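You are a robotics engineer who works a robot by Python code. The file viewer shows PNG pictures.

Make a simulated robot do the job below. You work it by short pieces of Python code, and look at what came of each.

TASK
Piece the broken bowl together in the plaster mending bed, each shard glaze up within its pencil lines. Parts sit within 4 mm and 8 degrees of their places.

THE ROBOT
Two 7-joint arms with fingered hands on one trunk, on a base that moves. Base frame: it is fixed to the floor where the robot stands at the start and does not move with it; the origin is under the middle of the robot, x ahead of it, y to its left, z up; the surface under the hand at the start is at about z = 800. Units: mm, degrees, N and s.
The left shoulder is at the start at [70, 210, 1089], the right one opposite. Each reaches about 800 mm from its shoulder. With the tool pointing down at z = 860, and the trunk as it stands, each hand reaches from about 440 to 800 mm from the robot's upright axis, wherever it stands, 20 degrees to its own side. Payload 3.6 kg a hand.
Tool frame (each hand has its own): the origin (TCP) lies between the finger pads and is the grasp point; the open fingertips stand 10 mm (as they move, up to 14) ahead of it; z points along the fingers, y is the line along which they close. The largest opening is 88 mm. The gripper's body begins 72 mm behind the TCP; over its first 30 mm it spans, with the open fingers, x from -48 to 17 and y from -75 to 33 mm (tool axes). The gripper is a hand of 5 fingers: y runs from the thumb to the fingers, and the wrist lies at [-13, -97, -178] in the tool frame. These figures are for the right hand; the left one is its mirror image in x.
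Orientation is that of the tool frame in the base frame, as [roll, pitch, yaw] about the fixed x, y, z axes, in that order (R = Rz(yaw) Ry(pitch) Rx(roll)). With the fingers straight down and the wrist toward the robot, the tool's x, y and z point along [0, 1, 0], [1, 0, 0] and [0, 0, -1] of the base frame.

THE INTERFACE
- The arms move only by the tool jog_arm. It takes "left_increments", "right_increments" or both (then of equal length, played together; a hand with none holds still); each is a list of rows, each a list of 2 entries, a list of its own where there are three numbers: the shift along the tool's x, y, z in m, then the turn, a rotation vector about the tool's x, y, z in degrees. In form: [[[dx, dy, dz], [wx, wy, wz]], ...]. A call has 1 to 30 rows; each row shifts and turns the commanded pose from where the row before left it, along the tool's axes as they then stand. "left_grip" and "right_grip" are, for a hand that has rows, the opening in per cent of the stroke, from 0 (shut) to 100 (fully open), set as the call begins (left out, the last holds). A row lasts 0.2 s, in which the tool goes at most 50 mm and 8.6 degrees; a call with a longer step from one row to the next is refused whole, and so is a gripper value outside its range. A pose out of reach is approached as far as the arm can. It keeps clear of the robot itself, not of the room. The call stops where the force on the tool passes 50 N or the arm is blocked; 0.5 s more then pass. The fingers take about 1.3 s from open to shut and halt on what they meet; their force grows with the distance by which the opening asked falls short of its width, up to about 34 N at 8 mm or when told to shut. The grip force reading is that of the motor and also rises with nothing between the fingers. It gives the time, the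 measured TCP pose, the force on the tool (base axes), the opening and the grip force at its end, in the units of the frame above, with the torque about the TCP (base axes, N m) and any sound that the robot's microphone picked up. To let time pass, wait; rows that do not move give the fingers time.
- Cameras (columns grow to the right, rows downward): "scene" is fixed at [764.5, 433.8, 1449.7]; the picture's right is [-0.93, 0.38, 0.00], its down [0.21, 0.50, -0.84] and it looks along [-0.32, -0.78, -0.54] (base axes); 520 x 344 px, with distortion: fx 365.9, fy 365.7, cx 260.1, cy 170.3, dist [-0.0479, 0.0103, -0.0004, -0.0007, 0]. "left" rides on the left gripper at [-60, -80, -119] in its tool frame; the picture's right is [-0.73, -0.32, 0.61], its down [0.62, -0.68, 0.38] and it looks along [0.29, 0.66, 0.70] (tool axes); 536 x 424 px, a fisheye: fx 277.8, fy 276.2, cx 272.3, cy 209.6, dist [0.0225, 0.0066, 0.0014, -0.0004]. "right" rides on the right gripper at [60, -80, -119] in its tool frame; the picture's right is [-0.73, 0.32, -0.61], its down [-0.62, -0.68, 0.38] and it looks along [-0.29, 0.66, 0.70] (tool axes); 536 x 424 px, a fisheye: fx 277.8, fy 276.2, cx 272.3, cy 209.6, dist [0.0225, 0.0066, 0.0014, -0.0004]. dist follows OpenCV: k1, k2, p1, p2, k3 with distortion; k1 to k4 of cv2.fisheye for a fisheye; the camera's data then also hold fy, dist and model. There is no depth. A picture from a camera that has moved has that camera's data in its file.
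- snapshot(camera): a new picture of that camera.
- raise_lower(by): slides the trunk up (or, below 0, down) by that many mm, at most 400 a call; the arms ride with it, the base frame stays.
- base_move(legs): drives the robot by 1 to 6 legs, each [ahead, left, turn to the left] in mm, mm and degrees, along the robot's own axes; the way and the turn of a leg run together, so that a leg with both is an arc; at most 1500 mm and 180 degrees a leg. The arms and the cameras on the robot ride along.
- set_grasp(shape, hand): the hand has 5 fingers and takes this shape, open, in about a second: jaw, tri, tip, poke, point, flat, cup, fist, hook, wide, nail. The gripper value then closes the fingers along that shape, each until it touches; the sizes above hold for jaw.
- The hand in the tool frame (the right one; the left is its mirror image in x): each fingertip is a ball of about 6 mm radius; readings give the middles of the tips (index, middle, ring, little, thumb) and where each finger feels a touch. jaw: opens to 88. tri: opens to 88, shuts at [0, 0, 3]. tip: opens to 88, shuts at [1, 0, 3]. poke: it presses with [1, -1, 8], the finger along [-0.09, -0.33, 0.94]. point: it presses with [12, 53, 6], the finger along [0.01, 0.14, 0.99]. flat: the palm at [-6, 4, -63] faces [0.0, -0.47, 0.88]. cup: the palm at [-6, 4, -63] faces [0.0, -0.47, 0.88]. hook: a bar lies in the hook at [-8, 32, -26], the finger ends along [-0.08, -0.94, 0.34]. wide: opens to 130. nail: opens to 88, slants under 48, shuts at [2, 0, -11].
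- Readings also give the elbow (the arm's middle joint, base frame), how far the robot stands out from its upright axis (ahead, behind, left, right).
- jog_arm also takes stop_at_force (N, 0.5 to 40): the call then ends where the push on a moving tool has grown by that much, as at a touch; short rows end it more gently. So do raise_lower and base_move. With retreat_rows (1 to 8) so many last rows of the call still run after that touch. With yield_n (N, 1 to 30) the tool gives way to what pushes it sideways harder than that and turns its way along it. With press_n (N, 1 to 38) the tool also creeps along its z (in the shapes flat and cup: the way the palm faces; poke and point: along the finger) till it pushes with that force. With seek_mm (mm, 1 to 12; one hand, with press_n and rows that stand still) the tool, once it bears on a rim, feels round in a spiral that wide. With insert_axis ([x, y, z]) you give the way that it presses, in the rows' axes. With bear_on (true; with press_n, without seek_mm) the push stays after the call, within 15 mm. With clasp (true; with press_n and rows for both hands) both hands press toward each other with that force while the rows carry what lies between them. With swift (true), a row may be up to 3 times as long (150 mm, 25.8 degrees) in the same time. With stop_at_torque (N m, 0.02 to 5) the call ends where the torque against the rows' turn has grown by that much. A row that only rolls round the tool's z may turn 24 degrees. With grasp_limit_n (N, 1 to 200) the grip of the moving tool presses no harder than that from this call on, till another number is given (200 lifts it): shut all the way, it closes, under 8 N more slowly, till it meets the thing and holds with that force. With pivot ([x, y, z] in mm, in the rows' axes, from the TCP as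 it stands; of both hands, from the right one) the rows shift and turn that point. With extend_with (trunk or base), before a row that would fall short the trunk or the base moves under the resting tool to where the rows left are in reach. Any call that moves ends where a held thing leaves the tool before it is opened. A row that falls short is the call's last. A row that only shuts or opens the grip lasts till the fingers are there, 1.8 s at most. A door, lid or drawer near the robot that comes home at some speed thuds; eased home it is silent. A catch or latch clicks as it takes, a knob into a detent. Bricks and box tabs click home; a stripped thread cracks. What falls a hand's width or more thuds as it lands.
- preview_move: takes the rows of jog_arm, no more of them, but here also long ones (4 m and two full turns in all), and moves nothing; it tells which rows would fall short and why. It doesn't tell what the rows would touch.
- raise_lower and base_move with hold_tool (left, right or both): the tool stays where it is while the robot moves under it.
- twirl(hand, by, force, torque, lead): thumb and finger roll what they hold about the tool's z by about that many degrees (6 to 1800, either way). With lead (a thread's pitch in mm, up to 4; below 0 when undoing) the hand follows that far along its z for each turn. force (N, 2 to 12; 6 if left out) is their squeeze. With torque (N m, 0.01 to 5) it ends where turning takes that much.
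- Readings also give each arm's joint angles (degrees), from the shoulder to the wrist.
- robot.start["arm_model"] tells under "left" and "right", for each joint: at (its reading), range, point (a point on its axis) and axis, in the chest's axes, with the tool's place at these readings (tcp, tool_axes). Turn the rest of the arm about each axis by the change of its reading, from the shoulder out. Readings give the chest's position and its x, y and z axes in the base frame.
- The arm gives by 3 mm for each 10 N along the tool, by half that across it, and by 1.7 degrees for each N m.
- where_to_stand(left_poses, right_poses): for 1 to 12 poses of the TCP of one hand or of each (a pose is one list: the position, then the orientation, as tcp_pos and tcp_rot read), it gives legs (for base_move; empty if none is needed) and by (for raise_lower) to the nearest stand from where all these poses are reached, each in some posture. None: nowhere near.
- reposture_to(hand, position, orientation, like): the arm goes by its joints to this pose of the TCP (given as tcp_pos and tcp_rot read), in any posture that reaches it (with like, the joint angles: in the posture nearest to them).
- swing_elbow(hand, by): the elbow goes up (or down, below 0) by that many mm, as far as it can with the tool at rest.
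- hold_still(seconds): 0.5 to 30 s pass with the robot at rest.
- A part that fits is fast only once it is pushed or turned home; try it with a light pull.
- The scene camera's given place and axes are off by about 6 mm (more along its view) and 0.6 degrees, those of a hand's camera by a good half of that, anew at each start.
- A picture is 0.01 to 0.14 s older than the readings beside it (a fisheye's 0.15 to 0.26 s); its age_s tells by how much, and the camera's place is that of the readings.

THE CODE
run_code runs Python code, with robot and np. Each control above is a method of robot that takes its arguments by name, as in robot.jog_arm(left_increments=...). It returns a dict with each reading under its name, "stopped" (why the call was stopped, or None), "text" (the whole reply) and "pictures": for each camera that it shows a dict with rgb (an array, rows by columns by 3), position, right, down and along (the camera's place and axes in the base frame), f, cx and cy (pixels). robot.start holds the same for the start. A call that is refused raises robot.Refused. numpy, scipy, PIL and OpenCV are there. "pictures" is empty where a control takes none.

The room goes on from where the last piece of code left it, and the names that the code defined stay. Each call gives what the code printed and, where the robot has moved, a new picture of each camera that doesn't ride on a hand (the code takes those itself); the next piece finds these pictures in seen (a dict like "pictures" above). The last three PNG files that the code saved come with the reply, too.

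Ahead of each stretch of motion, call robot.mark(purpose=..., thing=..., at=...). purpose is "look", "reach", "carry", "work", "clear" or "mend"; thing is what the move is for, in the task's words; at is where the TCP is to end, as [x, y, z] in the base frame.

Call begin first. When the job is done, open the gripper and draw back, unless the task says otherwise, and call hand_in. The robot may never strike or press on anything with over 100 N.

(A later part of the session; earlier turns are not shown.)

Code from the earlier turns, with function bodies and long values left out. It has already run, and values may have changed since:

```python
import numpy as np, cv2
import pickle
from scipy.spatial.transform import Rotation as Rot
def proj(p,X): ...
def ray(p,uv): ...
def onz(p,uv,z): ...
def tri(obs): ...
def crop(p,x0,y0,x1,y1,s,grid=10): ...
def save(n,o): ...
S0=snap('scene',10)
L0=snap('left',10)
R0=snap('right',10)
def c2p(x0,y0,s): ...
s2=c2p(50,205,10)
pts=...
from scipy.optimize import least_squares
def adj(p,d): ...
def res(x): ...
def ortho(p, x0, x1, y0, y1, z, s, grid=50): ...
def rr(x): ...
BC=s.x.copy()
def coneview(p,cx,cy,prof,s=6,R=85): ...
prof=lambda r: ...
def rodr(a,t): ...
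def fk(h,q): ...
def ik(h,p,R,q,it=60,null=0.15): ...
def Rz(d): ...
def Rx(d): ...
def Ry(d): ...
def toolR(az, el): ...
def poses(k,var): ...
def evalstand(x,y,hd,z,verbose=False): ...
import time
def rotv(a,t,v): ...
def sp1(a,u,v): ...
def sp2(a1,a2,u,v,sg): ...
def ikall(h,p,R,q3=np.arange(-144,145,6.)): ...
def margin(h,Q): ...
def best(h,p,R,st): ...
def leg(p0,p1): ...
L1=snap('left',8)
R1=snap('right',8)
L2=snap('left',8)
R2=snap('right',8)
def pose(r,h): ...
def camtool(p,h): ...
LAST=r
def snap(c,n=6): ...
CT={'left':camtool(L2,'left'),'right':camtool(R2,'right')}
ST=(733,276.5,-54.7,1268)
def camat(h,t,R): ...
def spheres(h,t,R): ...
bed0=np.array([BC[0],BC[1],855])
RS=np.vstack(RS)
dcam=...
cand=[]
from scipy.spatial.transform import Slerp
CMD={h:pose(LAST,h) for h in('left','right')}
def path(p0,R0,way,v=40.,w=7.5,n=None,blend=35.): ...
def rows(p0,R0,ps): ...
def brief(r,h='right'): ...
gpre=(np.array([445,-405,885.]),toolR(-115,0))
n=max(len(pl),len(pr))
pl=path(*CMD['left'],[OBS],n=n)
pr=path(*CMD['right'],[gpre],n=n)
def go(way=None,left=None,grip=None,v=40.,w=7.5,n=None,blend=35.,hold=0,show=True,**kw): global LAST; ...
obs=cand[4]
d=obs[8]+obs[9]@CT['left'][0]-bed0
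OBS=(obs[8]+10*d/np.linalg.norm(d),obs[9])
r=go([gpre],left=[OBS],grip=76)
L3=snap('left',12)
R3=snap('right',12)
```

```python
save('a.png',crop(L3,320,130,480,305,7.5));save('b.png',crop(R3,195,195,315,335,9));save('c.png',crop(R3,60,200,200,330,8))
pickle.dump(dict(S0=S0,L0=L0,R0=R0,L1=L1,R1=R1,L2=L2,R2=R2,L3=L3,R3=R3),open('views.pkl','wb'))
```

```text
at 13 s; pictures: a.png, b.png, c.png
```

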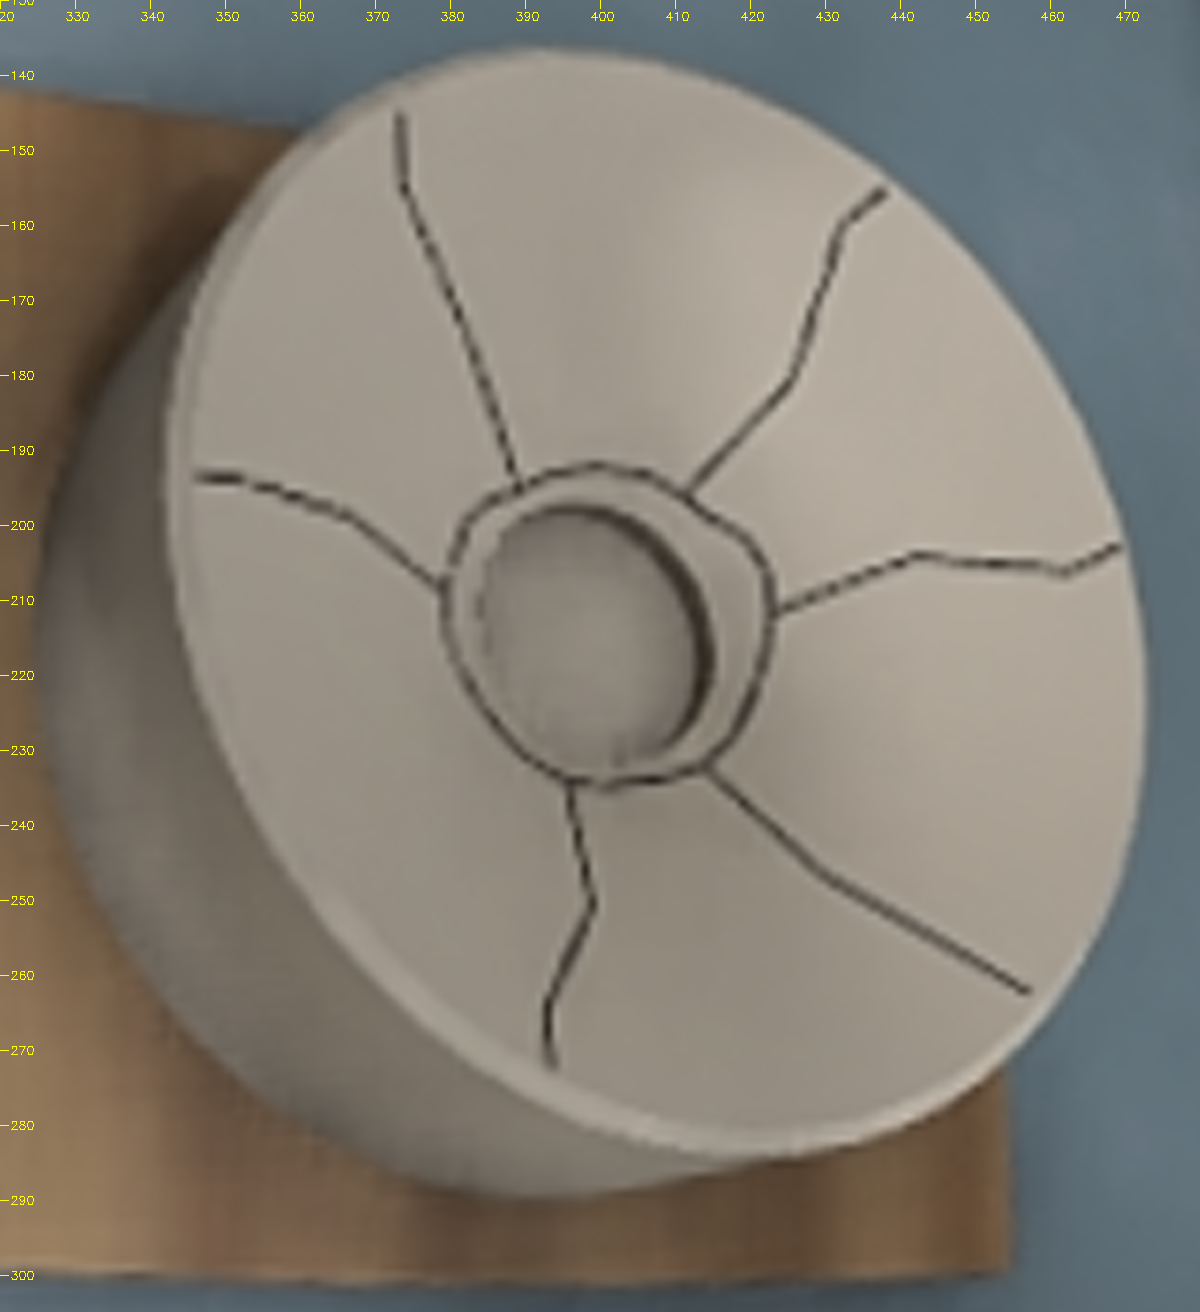

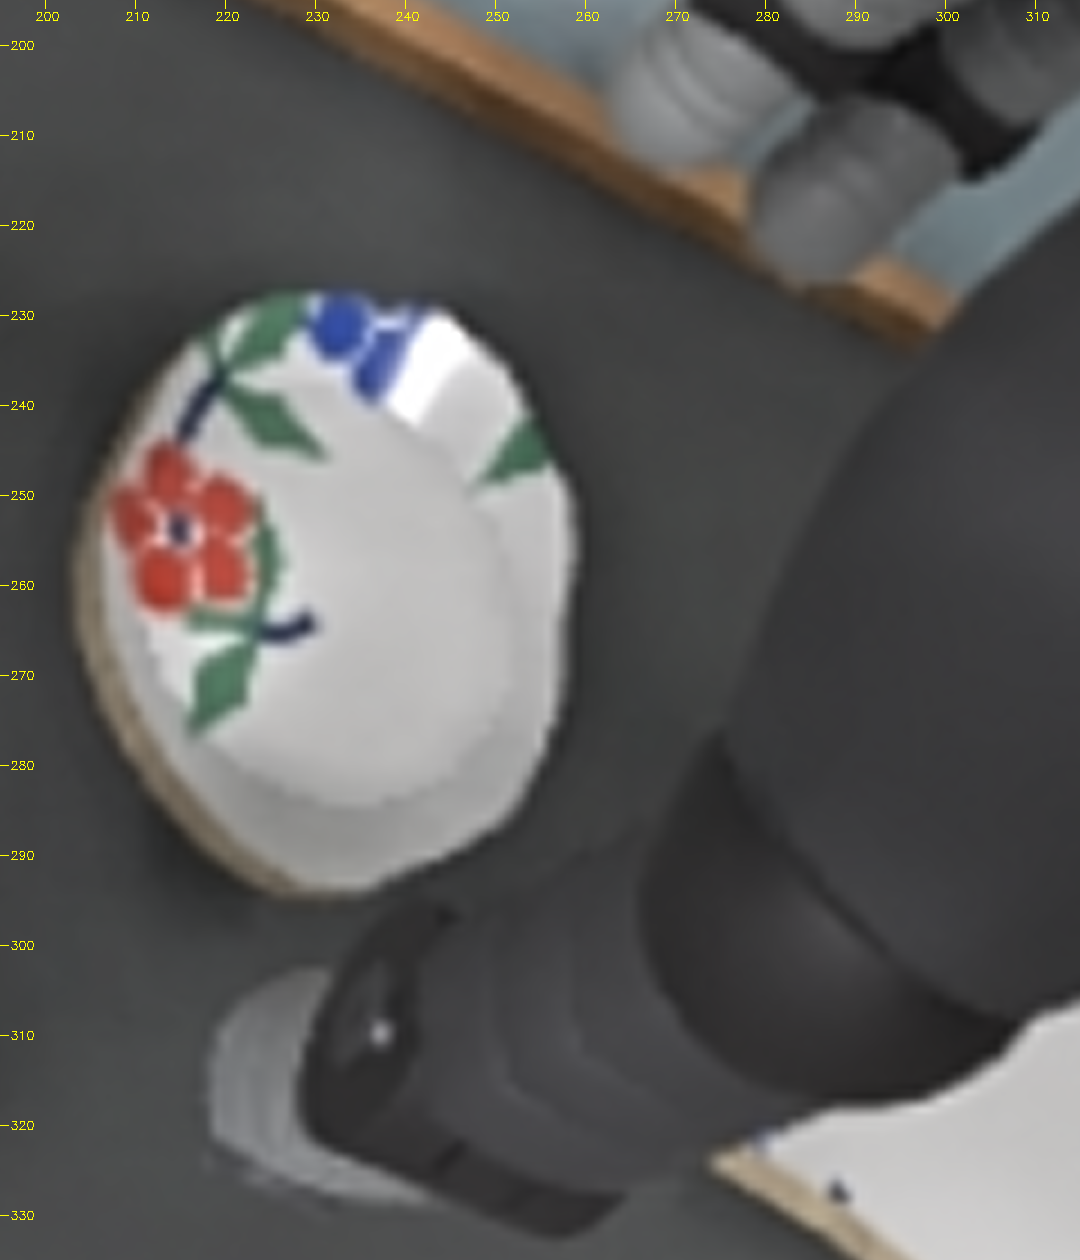

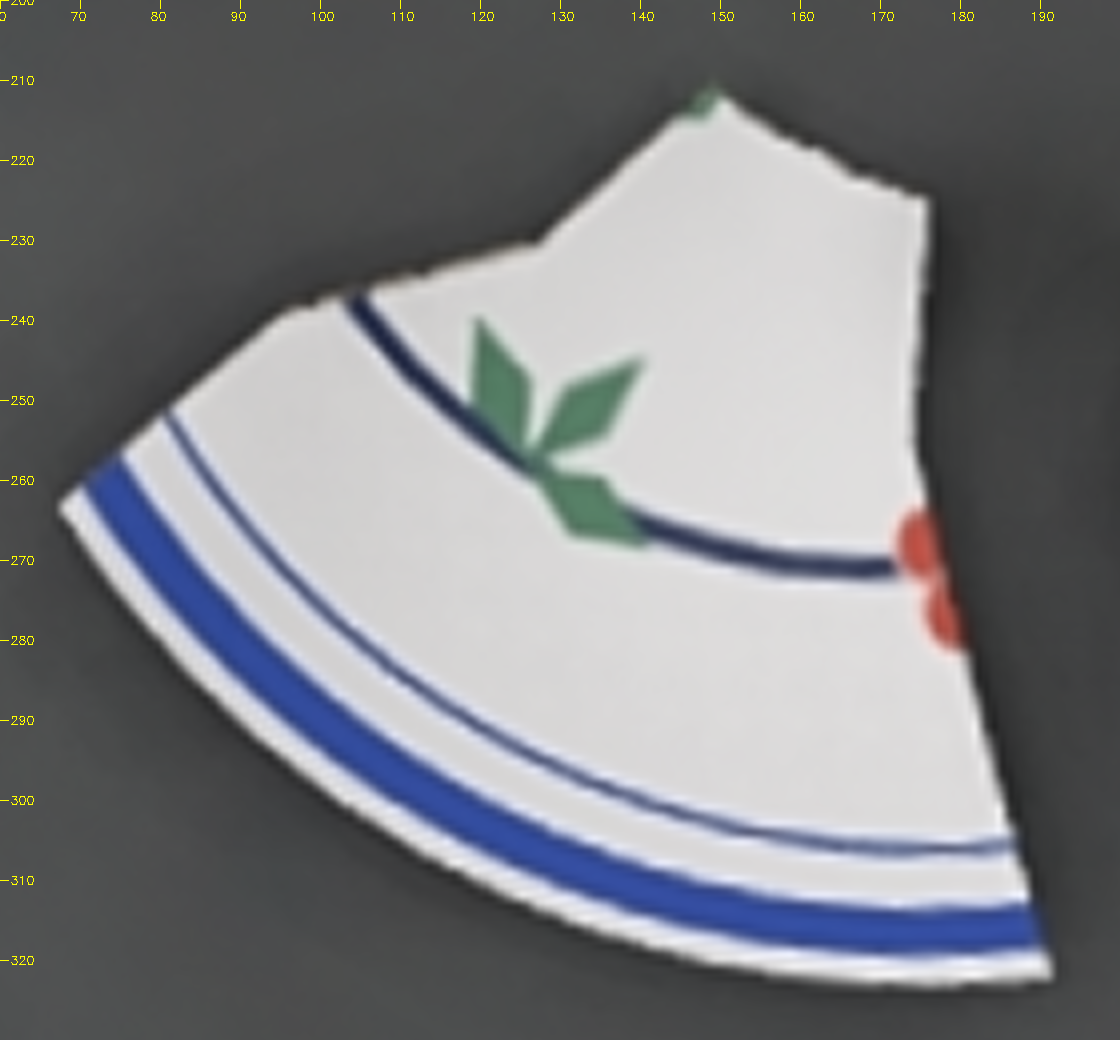

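```python
from scipy.ndimage import map_coordinates,gaussian_filter1d
PAR={};PRI={}
def addp(n,v,sig=None,mean=None):
    PAR[n]=np.array(v,float).ravel()
    if sig is not None:PRI[n]=(PAR[n].copy() if mean is None else np.array(mean,float),np.ones(len(PAR[n]))*sig)
VIEWS={}
def addview(n,p,cam,early=False,sig=(1.0,0.13)):
    VIEWS[n]=p;p['cam']=cam;p['early']=early;p['gray']=p['img'].mean(2);p['name']=n
    M=np.stack([p['right'],p['down'],p['along']],1);U,_,Vt=np.linalg.svd(M);p['M']=U@Vt
    addp('v_'+n,np.zeros(6),np.r_[[sig[0]]*3,[sig[1]]*3])
def rv(w):
    t=np.linalg.norm(w);return np.eye(3) if t<1e-12 else rodr(w/t,np.radians(t))
def cam(n,P=None):
    P=P or PAR;p=VIEWS[n];m=P['m_'+p['cam']];d=P['v_'+n]
    M=rv(d[3:])@p['M']@rv(m[3:]);c=p['position']+p['M']@m[:3]+d[:3]
    if p['early']:
        o=P['odo'];Q=Rz(o[2]);c=Q@(c-[700,-250,0])+[700,-250,0]+np.r_[o[:2],0];M=Q@M
    q={k:p[k] for k in('f','fy','cx','cy','dist','model','img')};q['position']=c;q['right'],q['down'],q['along']=M.T;return q
for c,s_ in(('scene',(6,0.5)),('left',(3,0.3)),('right',(3,0.3))):addp('m_'+c,np.zeros(6),np.r_[[s_[0]]*3,[s_[1]]*3])
addp('odo',[0,0,0],np.array([4,4,0.3]))
addview('S0',S0,'scene',True,(0.1,0.01));addview('L0',L0,'left',True);addview('R0',R0,'right',True)
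for n,p in(('L1',L1),('L2',L2),('L3',L3)):addview(n,p,'left')
for n,p in(('R1',R1),('R2',R2),('R3',R3)):addview(n,p,'right')
addp('bed',[856,-256,840.5]);addp('prof',[0.58,0.0],np.array([0.2,0.003]));addp('bedR',[79,871,812,19.5],np.array([3,5,5,2]))
def zo(r,P): s,k=P['prof'];return s*(r-25)+k*(r-25)**2
def oncone(q,uv,P=PAR):
    z=np.full(np.array(uv).shape[:-1],855.)
    D=ray(q,uv);t=np.linspace(100,1300,4800);X=q['position']+D[...,None,:]*t[:,None]
    r=np.hypot(X[...,0]-P['bed'][0],X[...,1]-P['bed'][1]);f=(X[...,2]-P['bed'][2]-zo(np.minimum(r,80),P)<0);i=f.argmax(-1)
    return q['position']+D*t[i][...,None]
l3=c2p(320,130,7.5)
K3=[[(445,590),(352,518),(240,479),(197,477)],[(520,485),(468,335),(403,188),(400,115)],[(688,495),(791,382),(843,225),(885,190)],[(773,613),(918,555),(1067,572),(1120,548)],[(707,768),(823,873),(975,960),(1028,990)],[(569,779),(594,905),(548,1005),(552,1068)]]
l1b=c2p(420,175,8);r1b=c2p(25,108,9)
K1=[[(446,538),(338,480),(225,462),(182,463)],[(533,448),None,(392,215),(385,160)],[(685,447),(776,335),(810,197),(843,163)],[(756,548),(868,502),None,None],[(668,683),(722,775),None,(858,896)],[(537,695),(503,790),(402,872),(384,907)]]
KR=[[(586,372),(622,255),(622,115),(615,85)],[(682,442),None,(860,258),(905,241)],[(695,573),None,None,(943,617)],[(597,632),(641,697),(632,772),(652,800)],[(470,575),(398,578),None,(263,648)],[(452,457),(348,394),(272,286),(232,260)]]
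PT={}
for i in range(6):
    for j in range(4):
        o={'L3':l3(*K3[i][j])}
        if K1[i][j]:o['L1']=l1b(*K1[i][j])
        if KR[i][j]:o['R1']=r1b(*KR[i][j])
        if len(o)>1 and (i,j) not in((1,1),(4,2)):PT[f'k{i}{j}']=o
for k,o in pts.items():
    if not k.startswith('bed'):PT[k]={c+'0':uv for c,uv in o.items()}
PT['k00']['S0']=s2(420,440);PT['k10']['S0']=s2(502,380);PT['k50']['S0']=s2(485,513)
PT['board_xp_yp'].update(L1=l1b(32,1023),R1=r1b(145,175),L3=(308.3,298.8));PT['board_xm_yp'].update(R1=r1b(77,1046),L3=l3(1012,1272));PT['board_xm_ym'].update(R1=r1b(1055,1012))
PT['board_xp_ym']=dict(L1=l1b(168,128),R1=r1b(990,232),L3=(314.5,141.3))
r3=c2p(60,200,8)
PT['E_rim1']['R3']=r3(59,509);PT['E_rim2']['R3']=r3(1053,981);PT['E_in1']['R3']=r3(712,87);PT['E_in2']['R3']=r3(929,202)
PT['G_fl']['R3']=(195+179/9,195+528/9);PT['tray_xp_ym'].update(R3=(207/2.4,257/2.4),R1=(258.3,275.5));PT['tray_xp_yp'].update(R1=(4,313.8))
for k,o in PT.items():addp('p_'+k,tri([(cam(v),uv) for v,uv in o.items()])[0])
def ptres(P,C): return np.concatenate([(proj(C[v],P['p_'+k])-uv)/0.5 for k,o in PT.items() for v,uv in o.items()])
def solve(free,fun,views,loss='soft_l1',nfev=30,cov=False):
    idx={};n=0
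    for k in free:idx[k]=slice(n,n+len(PAR[k]));n+=len(PAR[k])
    x0=np.concatenate([PAR[k] for k in free])
    def F(x):
        P=dict(PAR)
        for k in free:P[k]=x[idx[k]]
        C={v:cam(v,P) for v in views};r=fun(P,C)
        if loss!='linear':r=np.sign(r)*np.sqrt(2*4*(np.sqrt(1+r*r/4)-1))
        return np.concatenate([r]+[(P[k]-PRI[k][0])/PRI[k][1] for k in free if k in PRI])
    s=least_squares(F,x0,x_scale='jac',max_nfev=nfev)
    for k in free:PAR[k]=s.x[idx[k]].copy()
    sd=None
    if cov:
        d=np.sqrt(np.diag(np.linalg.pinv(s.jac.T@s.jac)));sd={k:d[idx[k]] for k in free}
    return np.sqrt(np.mean(s.fun**2)),sd
vs=['S0','L0','R0','L1','R1','L3','R3']
t=time.time()
print(solve(['m_scene','m_left','m_right','odo']+['v_'+v for v in vs]+['p_'+k for k in PT],ptres,vs,nfev=12)[0],time.time()-t)
np.set_printoptions(suppress=True,precision=2,linewidth=160)
for k in PAR:
    if k[0] in 'mvo':print(k,PAR[k])
for k in PT:
    X=PAR['p_'+k]
    if k[0]=='k':print(k,X,round(np.hypot(X[0]-856,X[1]+256),1),round(np.degrees(np.arctan2(X[1]+256,X[0]-856)),1))
    elif k[0] in 'btEG':print(k,X)
```

```text
0.4706956728159557 19.300080060958862
m_scene [ 4.63  1.13 -5.91 -0.21  0.5   0.32]
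m_left [ 4.26 -1.88  6.15  0.08  0.08  0.11]
m_right [ 1.83  2.22 -5.91  0.22 -0.01 -0.11]
odo [-0.65 -0.39  0.1 ]
v_S0 [-0.  0.  0.  0. -0. -0.]
v_L0 [-0.03  0.06  0.13  0.    0.04 -0.02]
v_R0 [ 0.05 -0.27  0.4  -0.06 -0.04  0.03]
v_L1 [ 0.04 -0.4  -0.39 -0.   -0.02  0.  ]
v_L2 [0. 0. 0. 0. 0. 0.]
v_L3 [-0.35 -0.07 -0.29 -0.02  0.01  0.01]
v_R1 [ 0.01  0.05  0.2   0.02 -0.06 -0.01]
v_R2 [0. 0. 0. 0. 0. 0.]
v_R3 [ 0.34  0.44 -0.12  0.04 -0.02  0.02]
k00 [ 886.94 -266.39  839.68] 32.6 -18.6
k01 [ 905.49 -274.64  851.81] 52.9 -20.6
k02 [ 926.89 -275.76  866.46] 73.6 -15.6
k03 [ 933.7  -275.52  868.46] 80.1 -14.1
k10 [ 869.09 -282.25  837.84] 29.3 -63.5
k12 [ 891.17 -318.83  863.49] 72.0 -60.8
k13 [ 891.23 -327.61  868.27] 79.8 -63.8
k20 [ 840.29 -278.71  838.96] 27.6 -124.7
k21 [ 822.15 -292.82  849.18] 50.0 -132.6
k22 [ 814.14 -312.29  863.28] 70.1 -126.6
k23 [ 808.21 -315.3   868.85] 76.2 -128.9
k30 [ 830.31 -258.46  839.89] 25.8 -174.5
k31 [ 810.3  -261.25  852.78] 46.0 -173.4
k32 [ 790.8  -253.75  864.26] 65.2 178.0
k33 [ 782.92 -255.19  869.21] 73.1 179.4
k40 [ 847.81 -236.83  837.42] 20.8 113.1
k41 [ 841.62 -217.8   851.74] 40.8 110.6
k43 [ 822.82 -194.35  868.55] 70.0 118.3
k50 [ 872.68 -237.22  838.51] 25.1 48.4
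k51 [ 880.44 -217.93  851.52] 45.2 57.3
k52 [ 897.82 -204.64  864.02] 66.2 50.8
k53 [ 901.2  -197.27  868.51] 74.1 52.4
tray_xp_yp [664.96 -71.32 812.  ]
tray_xp_ym [ 579.83 -518.35  814.71]
tray_xm_ym [ 249.27 -458.65  810.05]
board_xm_yp [ 784.   -149.77  809.78]
board_xm_ym [ 749.67 -333.96  809.89]
board_xp_yp [ 969.52 -184.78  808.6 ]
E_rim1 [ 549.86 -391.24  816.36]
E_rim2 [ 459.99 -368.12  817.75]
E_in1 [ 501.23 -446.82  810.7 ]
E_in2 [ 477.92 -441.17  811.65]
G_fl [ 444.48 -424.11  816.18]
board_xp_ym [ 934.72 -370.64  807.99]
at 13 s; pictures: none, as the robot has not moved
```

```python
NOM={'right':(np.array([60.,-80,-119]),None),'left':(np.array([-60.,-80,-119]),None)}
for h,vv in(('right',[R0,R2,R3]),('left',[L0,L2,L3])):
    a=[camtool(p,h) for p in vv];M=np.mean([b[1] for b in a],0);U,_,Vt=np.linalg.svd(M);NOM[h]=(NOM[h][0],U@Vt);print(h,np.array([b[0] for b in a]),(U@Vt).T.round(4).tolist())
def toolcam(h,P=None,use=True):
    P=P or PAR;m=P['m_'+h]*use;c,M=NOM[h];q={k:R3[k] for k in('f','fy','cx','cy','dist','model')}
    q['position']=c+M@m[:3];q['right'],q['down'],q['along']=(M@rv(m[3:])).T;return q
def ball(q,X,r,n=40):
    d=X-q['position'];D=np.linalg.norm(d);d=d/D;a=np.cross(d,[0.3,0.5,0.8]);a/=np.linalg.norm(a);b=np.cross(d,a);t=np.linspace(0,2*np.pi,n)
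    return proj(q,X+r*(np.cos(t)[:,None]*a+np.sin(t)[:,None]*b))
def draw(o,uv,x0,y0,s,col,th=1):
    cv2.polylines(o,[np.round((np.asarray(uv)-[x0,y0])*s*16).astype(np.int32)],False,col,th,cv2.LINE_AA,4)
ims=[]
for p in(R0,R2,R3):
    o=crop(p,200,170,320,360,5)
    for use,col in((0,(255,0,0)),(1,(0,255,0))):
        for X in np.array(p['read']['right_fingertips'])[[0,1,4]]:draw(o,ball(toolcam('right',use=use),X,6),200,170,5,col)
    ims.append(o)
save('a.png',np.hstack(ims))
o=crop(L3,170,170,340,380,5)
for use,col in((0,(255,0,0)),(1,(0,255,0))):
    for X in np.array(L3['read']['left_fingertips']):draw(o,ball(toolcam('left',use=use),X,6),170,170,5,col)
save('b.png',o)
```

```text
right [[  60.06  -79.31 -118.26]
 [  60.26  -79.27 -118.4 ]
 [  60.62  -80.56 -118.96]] [[-0.7261, 0.324, -0.6064], [-0.6244, -0.68, 0.3844], [-0.2878, 0.6578, 0.6961]]
left [[ -60.35  -80.43 -120.03]
 [ -60.65  -78.26 -119.53]
 [ -60.27  -79.47 -119.93]] [[-0.7254, -0.3218, 0.6085], [0.6241, -0.6804, 0.3842], [0.2903, 0.6585, 0.6944]]
at 13 s; pictures: a.png, b.png
```

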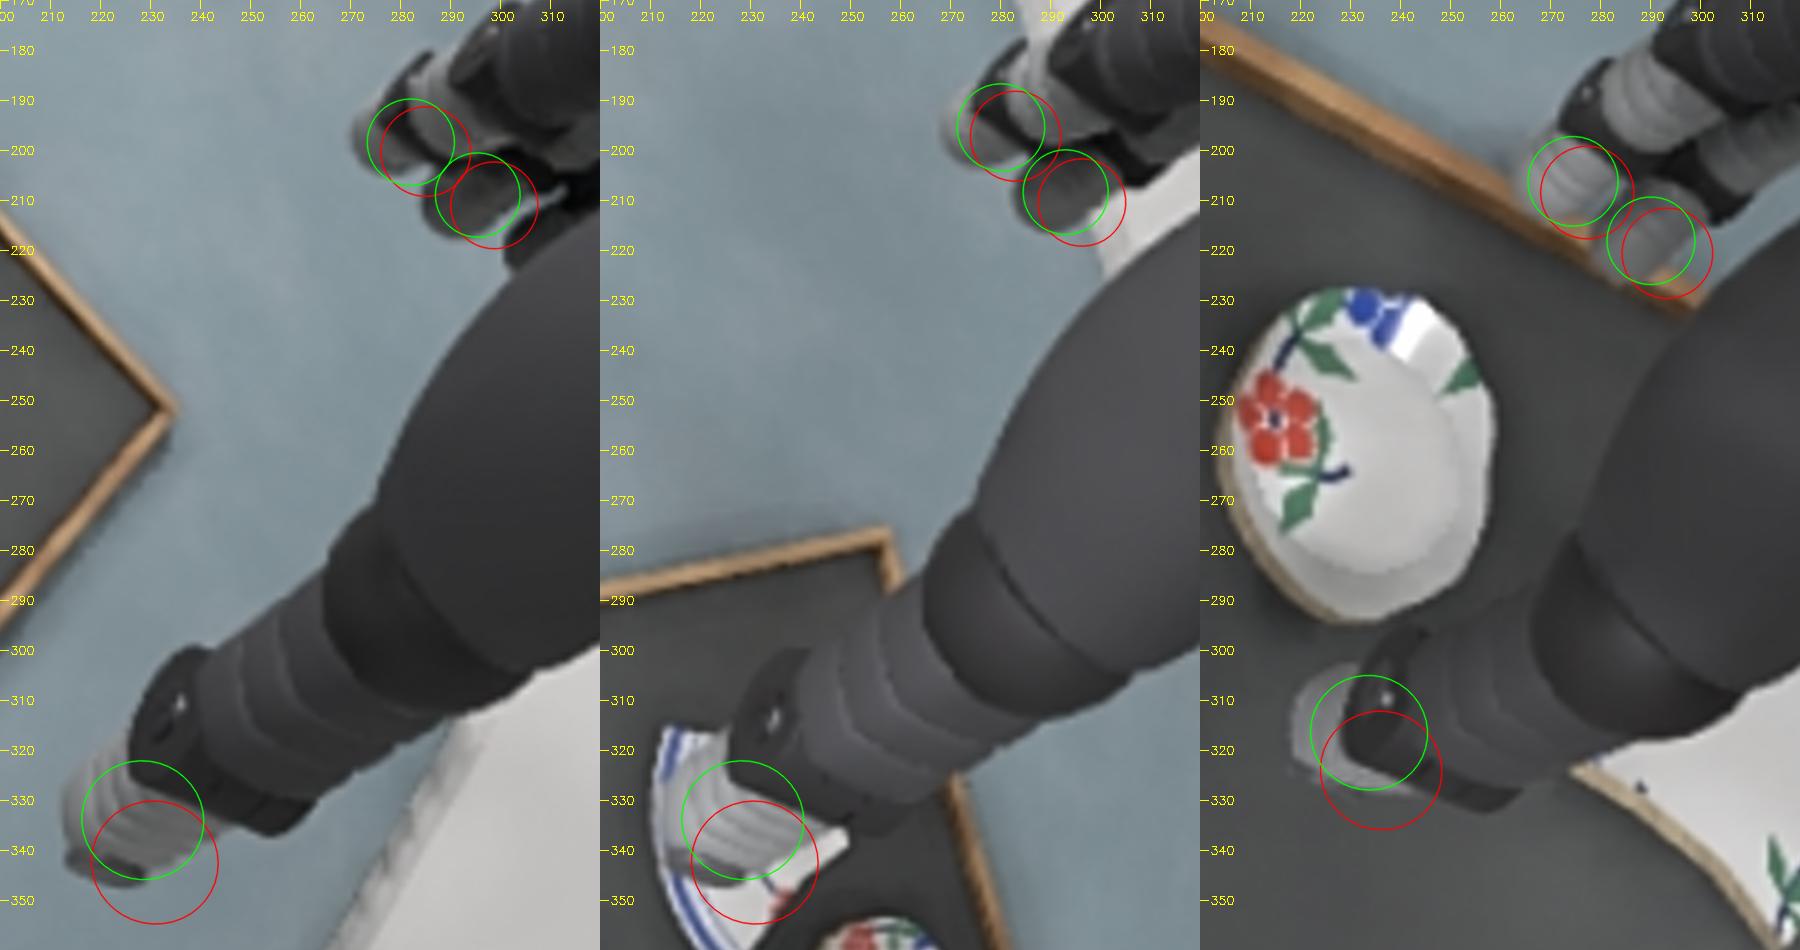

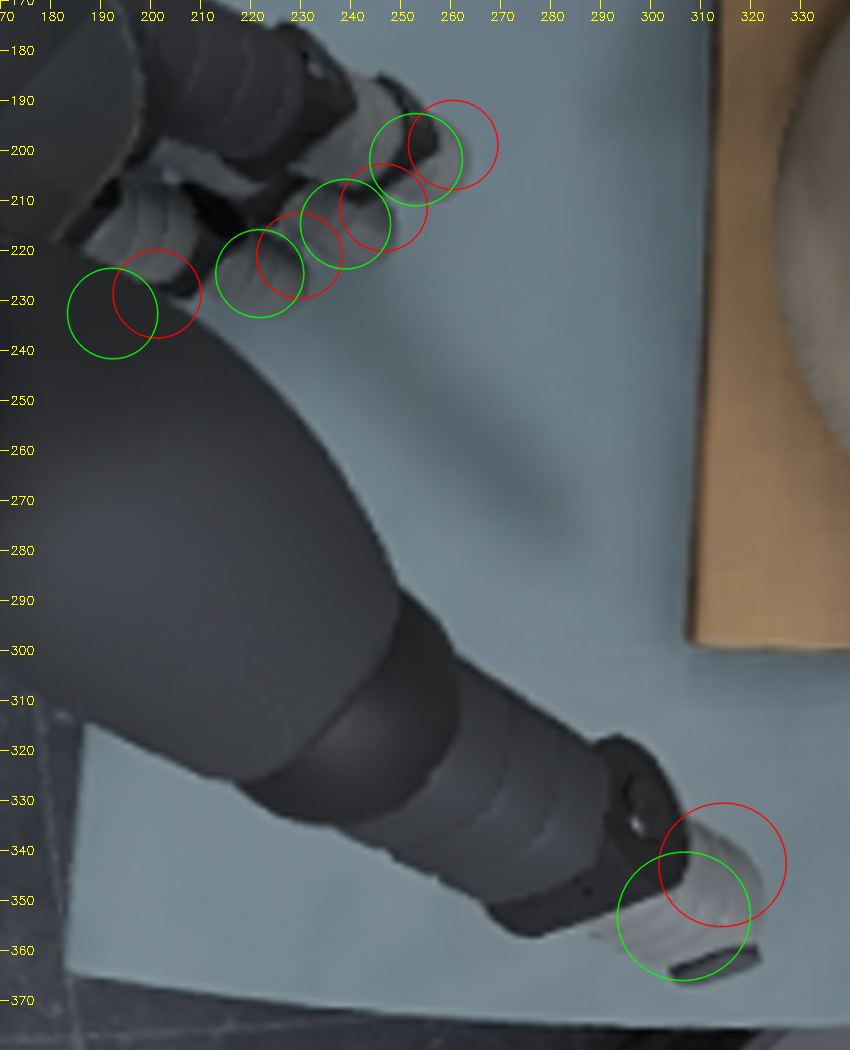

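```python
TIPOBS=[('right',[4.8,49.0,2.0],(279.3,198.6)),('right',[-8.6,50.0,2.7],(292.8,209.3)),('right',[0.1,-50,1.0],(224.5,333.5)),('right',[6.7,39.1,3.1],(271.5,205.2)),('right',[-7.3,39.9,2.7],(287,217.8)),('right',[0.5,-39.6,3.2],(230,315.5)),
 ('left',[-4.8,49.0,2.0],(254.2,201.6)),('left',[8.6,50,2.7],(239.8,214.5)),('left',[22.6,50.2,-0.4],(222.5,224.5)),('left',[-0.1,-50,1.0],(308.5,352.7))]
def tipres(P):
    q={h:toolcam(h,P) for h in NOM};return np.concatenate([(proj(q[h],np.array(X))-uv)/1.2 for h,X,uv in TIPOBS])
PAR['bed']=np.array([859.8,-260.3,838.8]);PAR['bedR']=np.array([80,869.5,809.5,19.5]);PRI['bedR']=(PAR['bedR'].copy(),np.array([3,5,5,2.]))
for i in range(6):
    X=oncone(cam('L3'),np.array([l3(*a) for a in K3[i]]))-PAR['bed'];rr_=np.hypot(X[:,0],X[:,1]);th=np.degrees(np.unwrap(np.arctan2(X[:,1],X[:,0])))
    print(i,rr_,th);th3=th[2]+(th[3]-th[2])*(90-rr_[2])/(rr_[3]-rr_[2])*0.8
    addp(f'c{i}',[th[0],th[1],th[2],th3,rr_[1],rr_[2]],np.array([6,6,6,10,1.5,1.5]),mean=[th[0],th[1],th[2],th3,47,68.5])
NR=24;addp('ring',np.full(NR,26.),3)
addp('bowl',[90,5,0.5,80,84.5,87.8],np.array([3,1.5,1,3,3,3]))  # rim radius, vertical thickness, half gap, thin line, band in, band out
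def ringr(th,P): return np.interp(np.asarray(th)%360,np.arange(NR+1)*360/NR,np.r_[P['ring'],P['ring'][0]])
def pol(r,th): th=np.radians(th);return np.stack([r*np.cos(th),r*np.sin(th)],-1)
def knots(i,P):
    c=P[f'c{i%6}'];return pol(np.array([ringr(c[0],P),c[4],c[5],P['bowl'][0]]),c[:4])
def crack(i,s,P):
    K=knots(i,P);return np.stack([np.interp(s,[0,1,2,3],K[:,j]) for j in(0,1)],-1)
def lift(xy,P,dz=0): return np.c_[xy,zo(np.hypot(xy[:,0],xy[:,1]),P)+dz]
SC=np.r_[np.linspace(0.12,0.92,10),np.linspace(1.08,1.92,10),np.linspace(2.07,2.27,3)];TH=np.arange(0,360,4.)
def bedcurves(P):
    o={}
    for i in range(6):o[f'l{i}']=lift(crack(i,SC,P),P)+P['bed']
    o['ring']=lift(pol(ringr(TH,P),TH),P)+P['bed']
    b=P['bedR'];o['top']=np.c_[pol(b[0],TH)+P['bed'][:2],np.full(len(TH),b[1])];o['bot']=np.c_[pol(b[0],TH)+P['bed'][:2],np.full(len(TH),b[2])]
    return o
def normals(uv):
    t=np.gradient(uv,axis=0);t/=np.linalg.norm(t,axis=1)[:,None]+1e-9;return np.c_[t[:,1],-t[:,0]]
def measure(im,uv,nr,kind,W=3.,thr=5,sm=0.5,al=(-0.7,0,0.7)):
    s=np.arange(-W-1.5,W+1.51,0.1);tg=np.c_[-nr[:,1],nr[:,0]];pr=0
    for a in al:
        Q=uv[:,None]+s[None,:,None]*nr[:,None]+a*tg[:,None];pr=pr+cv2.remap(im.astype(np.float32),Q[...,0].astype(np.float32),Q[...,1].astype(np.float32),cv2.INTER_CUBIC)/len(al)
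    if kind=='ridge':f=gaussian_filter1d(pr,max(sm,0.7)*10,order=2,axis=1)*100
    else:
        f=gaussian_filter1d(pr,sm*10,order=1,axis=1)*10;f=f if kind=='up' else(-f if kind=='down' else np.abs(f))
    f=np.where(np.abs(s)<=W,f,-1e9);i=f.argmax(1);v=f.max(1)
    ok=(v>thr)&(np.abs(s[i])<W-0.15)&(uv[:,0]>4)&(uv[:,1]>4)&(uv[:,0]<im.shape[1]-5)&(uv[:,1]<im.shape[0]-5)
    return uv+s[i][:,None]*nr,ok,v
def bedmeas(v,W=3.,mask=None,lines=True):
    q=cam(v);im=VIEWS[v]['img'];g=VIEWS[v]['gray'];cu=bedcurves(PAR);M=[];c=q['position']-PAR['bed']
    for k,X in cu.items():
        uv=proj(q,X);nr=normals(uv);rad=X[:,:2]-PAR['bed'][:2];rad/=np.linalg.norm(rad,axis=1)[:,None];d=q['position']-X;d/=np.linalg.norm(d,axis=1)[:,None];fr=(rad*d[:,:2]).sum(1)
        if k=='top':
            m,ok,val=measure(im[...,0]*1.0-im[...,2]*0.5,uv,nr,'abs',W,4);ok&=fr<-0.03
        elif k=='bot':
            m,ok,val=measure(im[...,2],uv,nr,'abs',W,3);ok&=fr>0.1
        else:
            if not lines:continue
            m,ok,val=measure(g,uv,nr,'ridge',W,6);ok&=(-0.5*fr+0.866*d[:,2])>0.2
        if mask is not None:ok&=mask(k,X,uv)
        if ok.any():M.append((v,k,np.where(ok)[0],m[ok],nr[ok],0.35 if k not in('bot',) else 0.7))
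    return M
def edgeres(M,cu,C): return np.concatenate([((proj(C[v],cu[k][i])-m)*nr).sum(1)/sg for v,k,i,m,nr,sg in M])
def smooth(P): return np.diff(np.r_[P['ring'][-1],P['ring'],P['ring'][0]],2)/1.0
bv=['S0','L0','L1','L2','L3','R1','R2'];vs=['S0','L0','R0','L1','R1','L2','R2','L3','R3']
PTb={k:o for k,o in PT.items() if k[0]=='k'}
for it,W in enumerate((4,2.5,2)):
    MB=sum([bedmeas(v,W) for v in bv],[])
    print(len(MB),solve(['bed','prof','bedR','ring']+[f'c{i}' for i in range(6)]+['v_'+v for v in bv],lambda P,C:np.r_[edgeres(MB,bedcurves(P),C),smooth(P)],bv,nfev=6)[0])
for k in['bed','prof','bedR','ring']+[f'c{i}' for i in range(6)]+['v_'+v for v in bv]:print(k,PAR[k].round(4).tolist() if k=='prof' else PAR[k])
def overlay(v,curves,box,s,M=None,col=(255,0,0)):
    q=cam(v);o=crop(VIEWS[v],*box,s,grid=10 if s>4 else 50)
    for k,X in curves.items():draw(o,proj(q,X),box[0],box[1],s,col)
    for m in (M or []):
        if m[0]==v:
            for a in m[3]:cv2.circle(o,tuple(np.round((a-box[:2])*s).astype(int)),2,(0,255,0),-1)
    return o
save('a.png',overlay('L3',bedcurves(PAR),(320,130,480,305),6,MB));save('b.png',overlay('R1',bedcurves(PAR),(25,108,150,232),8,MB))
```

```text
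0 [28.23 47.6  68.04 75.22] [-12.55 -17.21 -13.92 -11.88]
1 [23.99 45.42 66.29 74.47] [-66.73 -64.55 -62.26 -65.48]
2 [26.38 47.29 68.46 76.06] [-136.57 -138.88 -131.12 -133.23]
3 [28.63 49.67 69.3  77.33] [176.12 181.75 174.63 176.38]
4 [26.12 46.85 68.19 75.6 ] [114.12 113.07 118.44 119.65]
5 [26.55 47.24 66.48 75.31] [59.44 63.83 56.11 57.01]
61 1.1139165661288777
61 0.6583585204237475
61 0.5956144590724272
bed [ 859.67 -259.9   837.98]
prof [0.6106, 0.0002]
bedR [ 79.59 867.74 808.8   19.5 ]
ring [28.5  27.45 26.78 26.41 25.89 24.36 23.34 24.02 25.13 25.53 26.01 27.17 29.04 29.69 27.39 26.34 25.93 25.06 24.37 23.9  24.53 26.09 26.51 27.83]
c0 [-13.07 -17.88 -13.87  -8.54  48.3   68.41]
c1 [-67.47 -64.4  -61.9  -69.3   46.64  67.22]
c2 [-135.02 -138.42 -130.67 -136.2    47.28   68.53]
c3 [177.37 182.17 175.   178.8   48.55  68.92]
c4 [115.87 113.1  118.19 120.7   45.96  68.52]
c5 [59.35 63.05 55.05 57.74 46.84 67.94]
v_S0 [ 0.01 -0.01  0.01 -0.   -0.    0.  ]
v_L0 [-0.01  0.55  0.61 -0.07  0.08 -0.14]
v_L1 [ 0.29 -0.3  -0.36 -0.04 -0.04 -0.03]
v_L2 [-0.73  0.66 -0.28  0.04  0.06  0.04]
v_L3 [-0.56 -0.16 -1.5  -0.13  0.1  -0.07]
v_R1 [ 0.92 -0.33  0.22 -0.06 -0.01  0.07]
v_R2 [-0.53  0.11  0.27 -0.11  0.1   0.07]
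at 13 s; pictures: a.png, b.png
```

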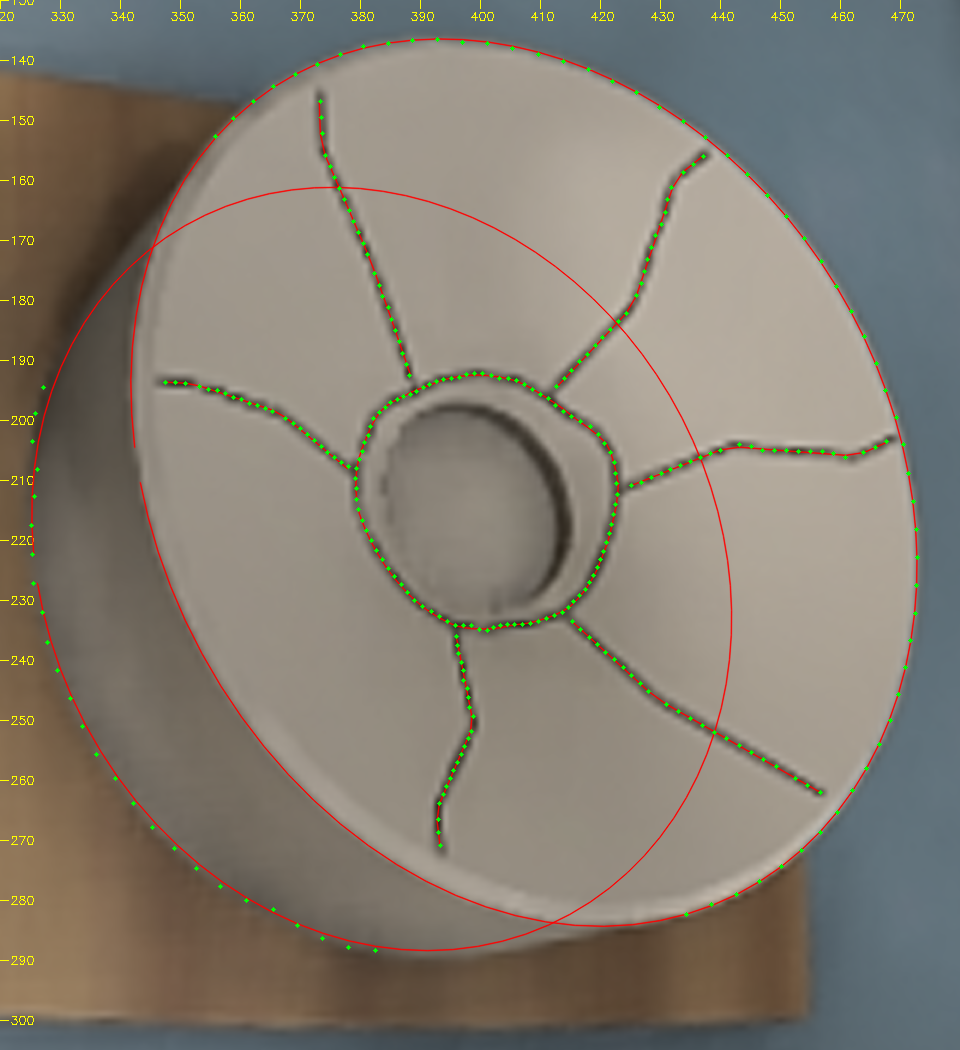

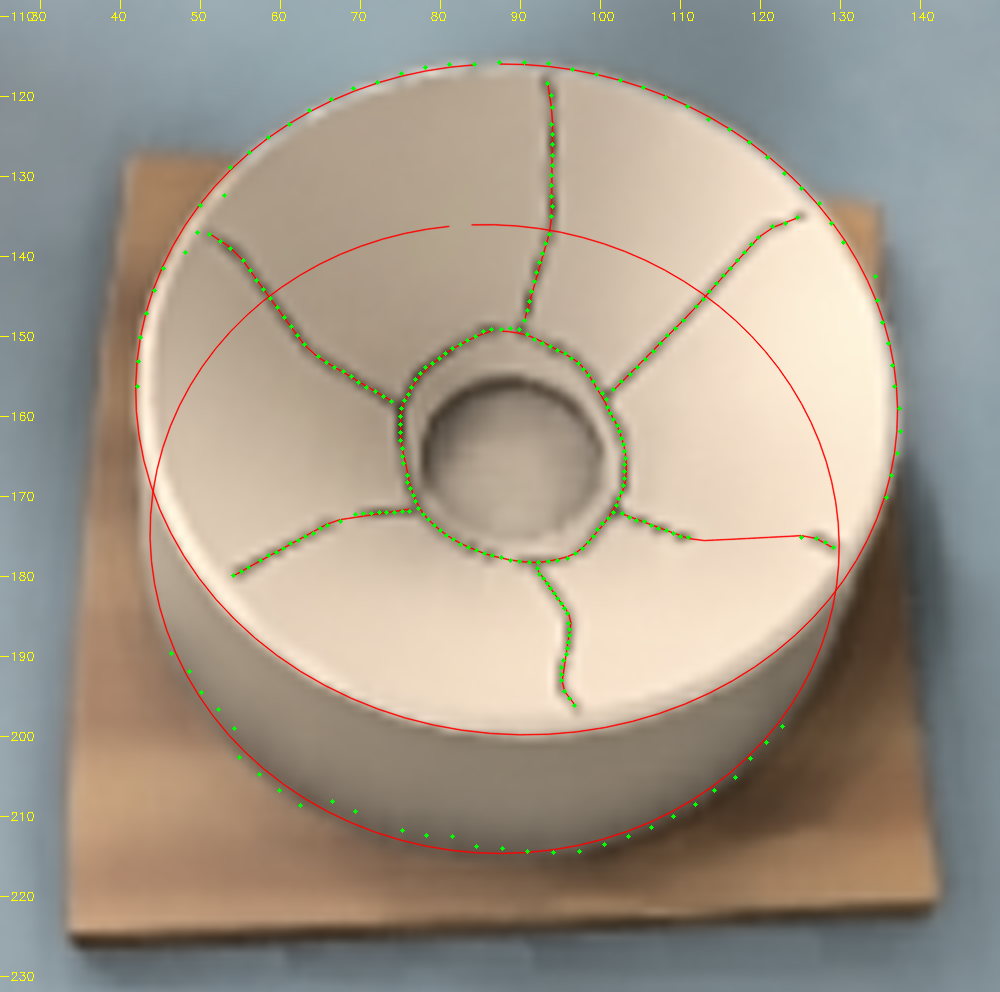

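```python
SH=dict(F=0,C=1,D=2,E=3,A=4,B=5)
SS=np.r_[np.linspace(0.1,0.9,9),np.linspace(1.1,1.9,9),np.linspace(2.1,2.9,9)]
def unw(a,b):
    while b>a:b-=360
    while b<a-360:b+=360
    return b
def side(i,s,sg,P):
    K=knots(i,P);xy=crack(i,s,P);d=np.diff(K,axis=0);d/=np.linalg.norm(d,axis=1)[:,None];d=d[np.clip(s.astype(int),0,2)]
    n=sg*np.c_[-d[:,1],d[:,0]];return xy-n*P['bowl'][2],n     # n: outward normal
def thr_(i,r,P):
    s=np.linspace(2,3,5);xy=crack(i,s,P);return np.interp(r,np.hypot(*xy.T),np.degrees(np.unwrap(np.arctan2(xy[:,1],xy[:,0]))))
def shard2d(k,P):
    Rr,tv,g,r1_,r2_,r3_=P['bowl'];o={}
    if k=='G':
        xy=pol(ringr(TH,P)-g,TH);o['e_ring']=(xy,pol(1,TH));return o
    i=SH[k];o['e_ccw']=side(i,SS,1,P);o['e_cw']=side(i+1,SS,-1,P)
    a=P[f'c{i}'][0];b=unw(a,P[f'c{(i+1)%6}'][0]);th=np.linspace(a-5,b+5,10);o['e_in']=(pol(ringr(th,P)+g,th),-pol(1,th))
    for nm,r in(('e_rim',Rr),('thin',r1_),('bin',r2_),('bout',r3_)):
        a=thr_(i,r,P);b=unw(a,thr_(i+1,r,P));th=np.linspace(a-2.5,b+2.5,24);o[nm]=(pol(r,th),pol(1,th))
    return o
def shard3d(k,P):
    o={};tv=P['bowl'][1]
    for nm,(xy,n) in shard2d(k,P).items():
        o[nm]=lift(xy,P,tv)
        if nm[:2]=='e_':o[nm+'_b']=lift(xy+(n*P['rimb'][0] if nm=='e_rim' else 0),P,0)
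    return o
addp('rimb',[0.5],2)
def corners(k,P,dz=None):
    i=SH[k];a=knots(i,P);b=knots(i+1,P);return lift(np.array([a[3],b[3],a[0],b[0]]),P,P['bowl'][1] if dz is None else dz)
def cen(k,P=None):
    P=P or PAR
    if k=='G':return np.array([0,0,2.])
    a=P[f'c{SH[k]}'][:4];b=P[f'c{(SH[k]+1)%6}'][:4];a=a.mean();th=(a+unw(a,b.mean()))/2;return lift(pol(np.array([61.]),np.array([th])),P,2.5)[0]
BASE={};CEN={k:cen(k) for k in 'ABCDEFG'}
def addpose(n,k,R,t,sig=(10,10)):
    BASE[n]=(k,R,R@CEN[k]+t);addp(n,np.zeros(6),np.r_[[sig[0]]*3,[sig[1]]*3])
def getpose(n,P=None):
    P=P or PAR;k,R,c=BASE[n];d=P[n];R=rv(d[3:])@R;return R,c+d[:3]-R@CEN[k]
def kabsch(A,B):
    a,b=A.mean(0),B.mean(0);R=Rot.align_vectors(B-b,A-a)[0].as_matrix();return R,b-R@a,np.sqrt(np.mean(np.sum(((A-a)@R.T+b-B)**2,1)))
for k in 'ABCDEF':
    B=np.array([PAR[f'p_{k}_{n}'] for n in('rim1','rim2','in1','in2')]);row=[]
    for k2 in 'ABCDEF':
        c=[kabsch(corners(k2,PAR),B[o]) for o in([0,1,2,3],[1,0,3,2])];c=[a for a in c if a[0][2,2]>0];c=min(c,key=lambda a:a[2]);row.append(round(c[2],1))
        if k2==k:addpose('t'+k,k,c[0],c[1])
    print(k,row)
addpose('tG','G',Rz(-122),np.array([436,-426,815.]))
def wcur(n,P):
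    R,t=getpose(n,P);return {nm:X@R.T+t for nm,X in shard3d(BASE[n][0],P).items()}
def allcur(ns,P): return {(n,nm):X for n in ns for nm,X in wcur(n,P).items()}
tr=['t'+k for k in 'ABCDEFG']
cu={k:v for k,v in allcur(tr,PAR).items() if not k[1].endswith('_b')}
save('a.png',overlay('R0',cu,(0,100,200,360),5));save('b.png',overlay('R3',cu,(0,190,350,424),3.5))
```

```text
A [np.float64(2.9), np.float64(4.3), np.float64(4.6), np.float64(7.6), np.float64(0.7), np.float64(1.8)]
B [np.float64(3.9), np.float64(1.3), np.float64(2.6), np.float64(11.2), np.float64(5.3), np.float64(5.0)]
C [np.float64(2.7), np.float64(1.5), np.float64(0.6), np.float64(11.0), np.float64(5.2), np.float64(4.3)]
D [np.float64(8.7), np.float64(10.9), np.float64(10.7), np.float64(0.6), np.float64(7.2), np.float64(8.1)]
E [np.float64(0.9), np.float64(3.4), np.float64(2.9), np.float64(8.7), np.float64(3.1), np.float64(1.9)]
F [np.float64(2.5), np.float64(4.8), np.float64(4.6), np.float64(7.9), np.float64(1.9), np.float64(1.0)]
at 13 s; pictures: a.png, b.png
```

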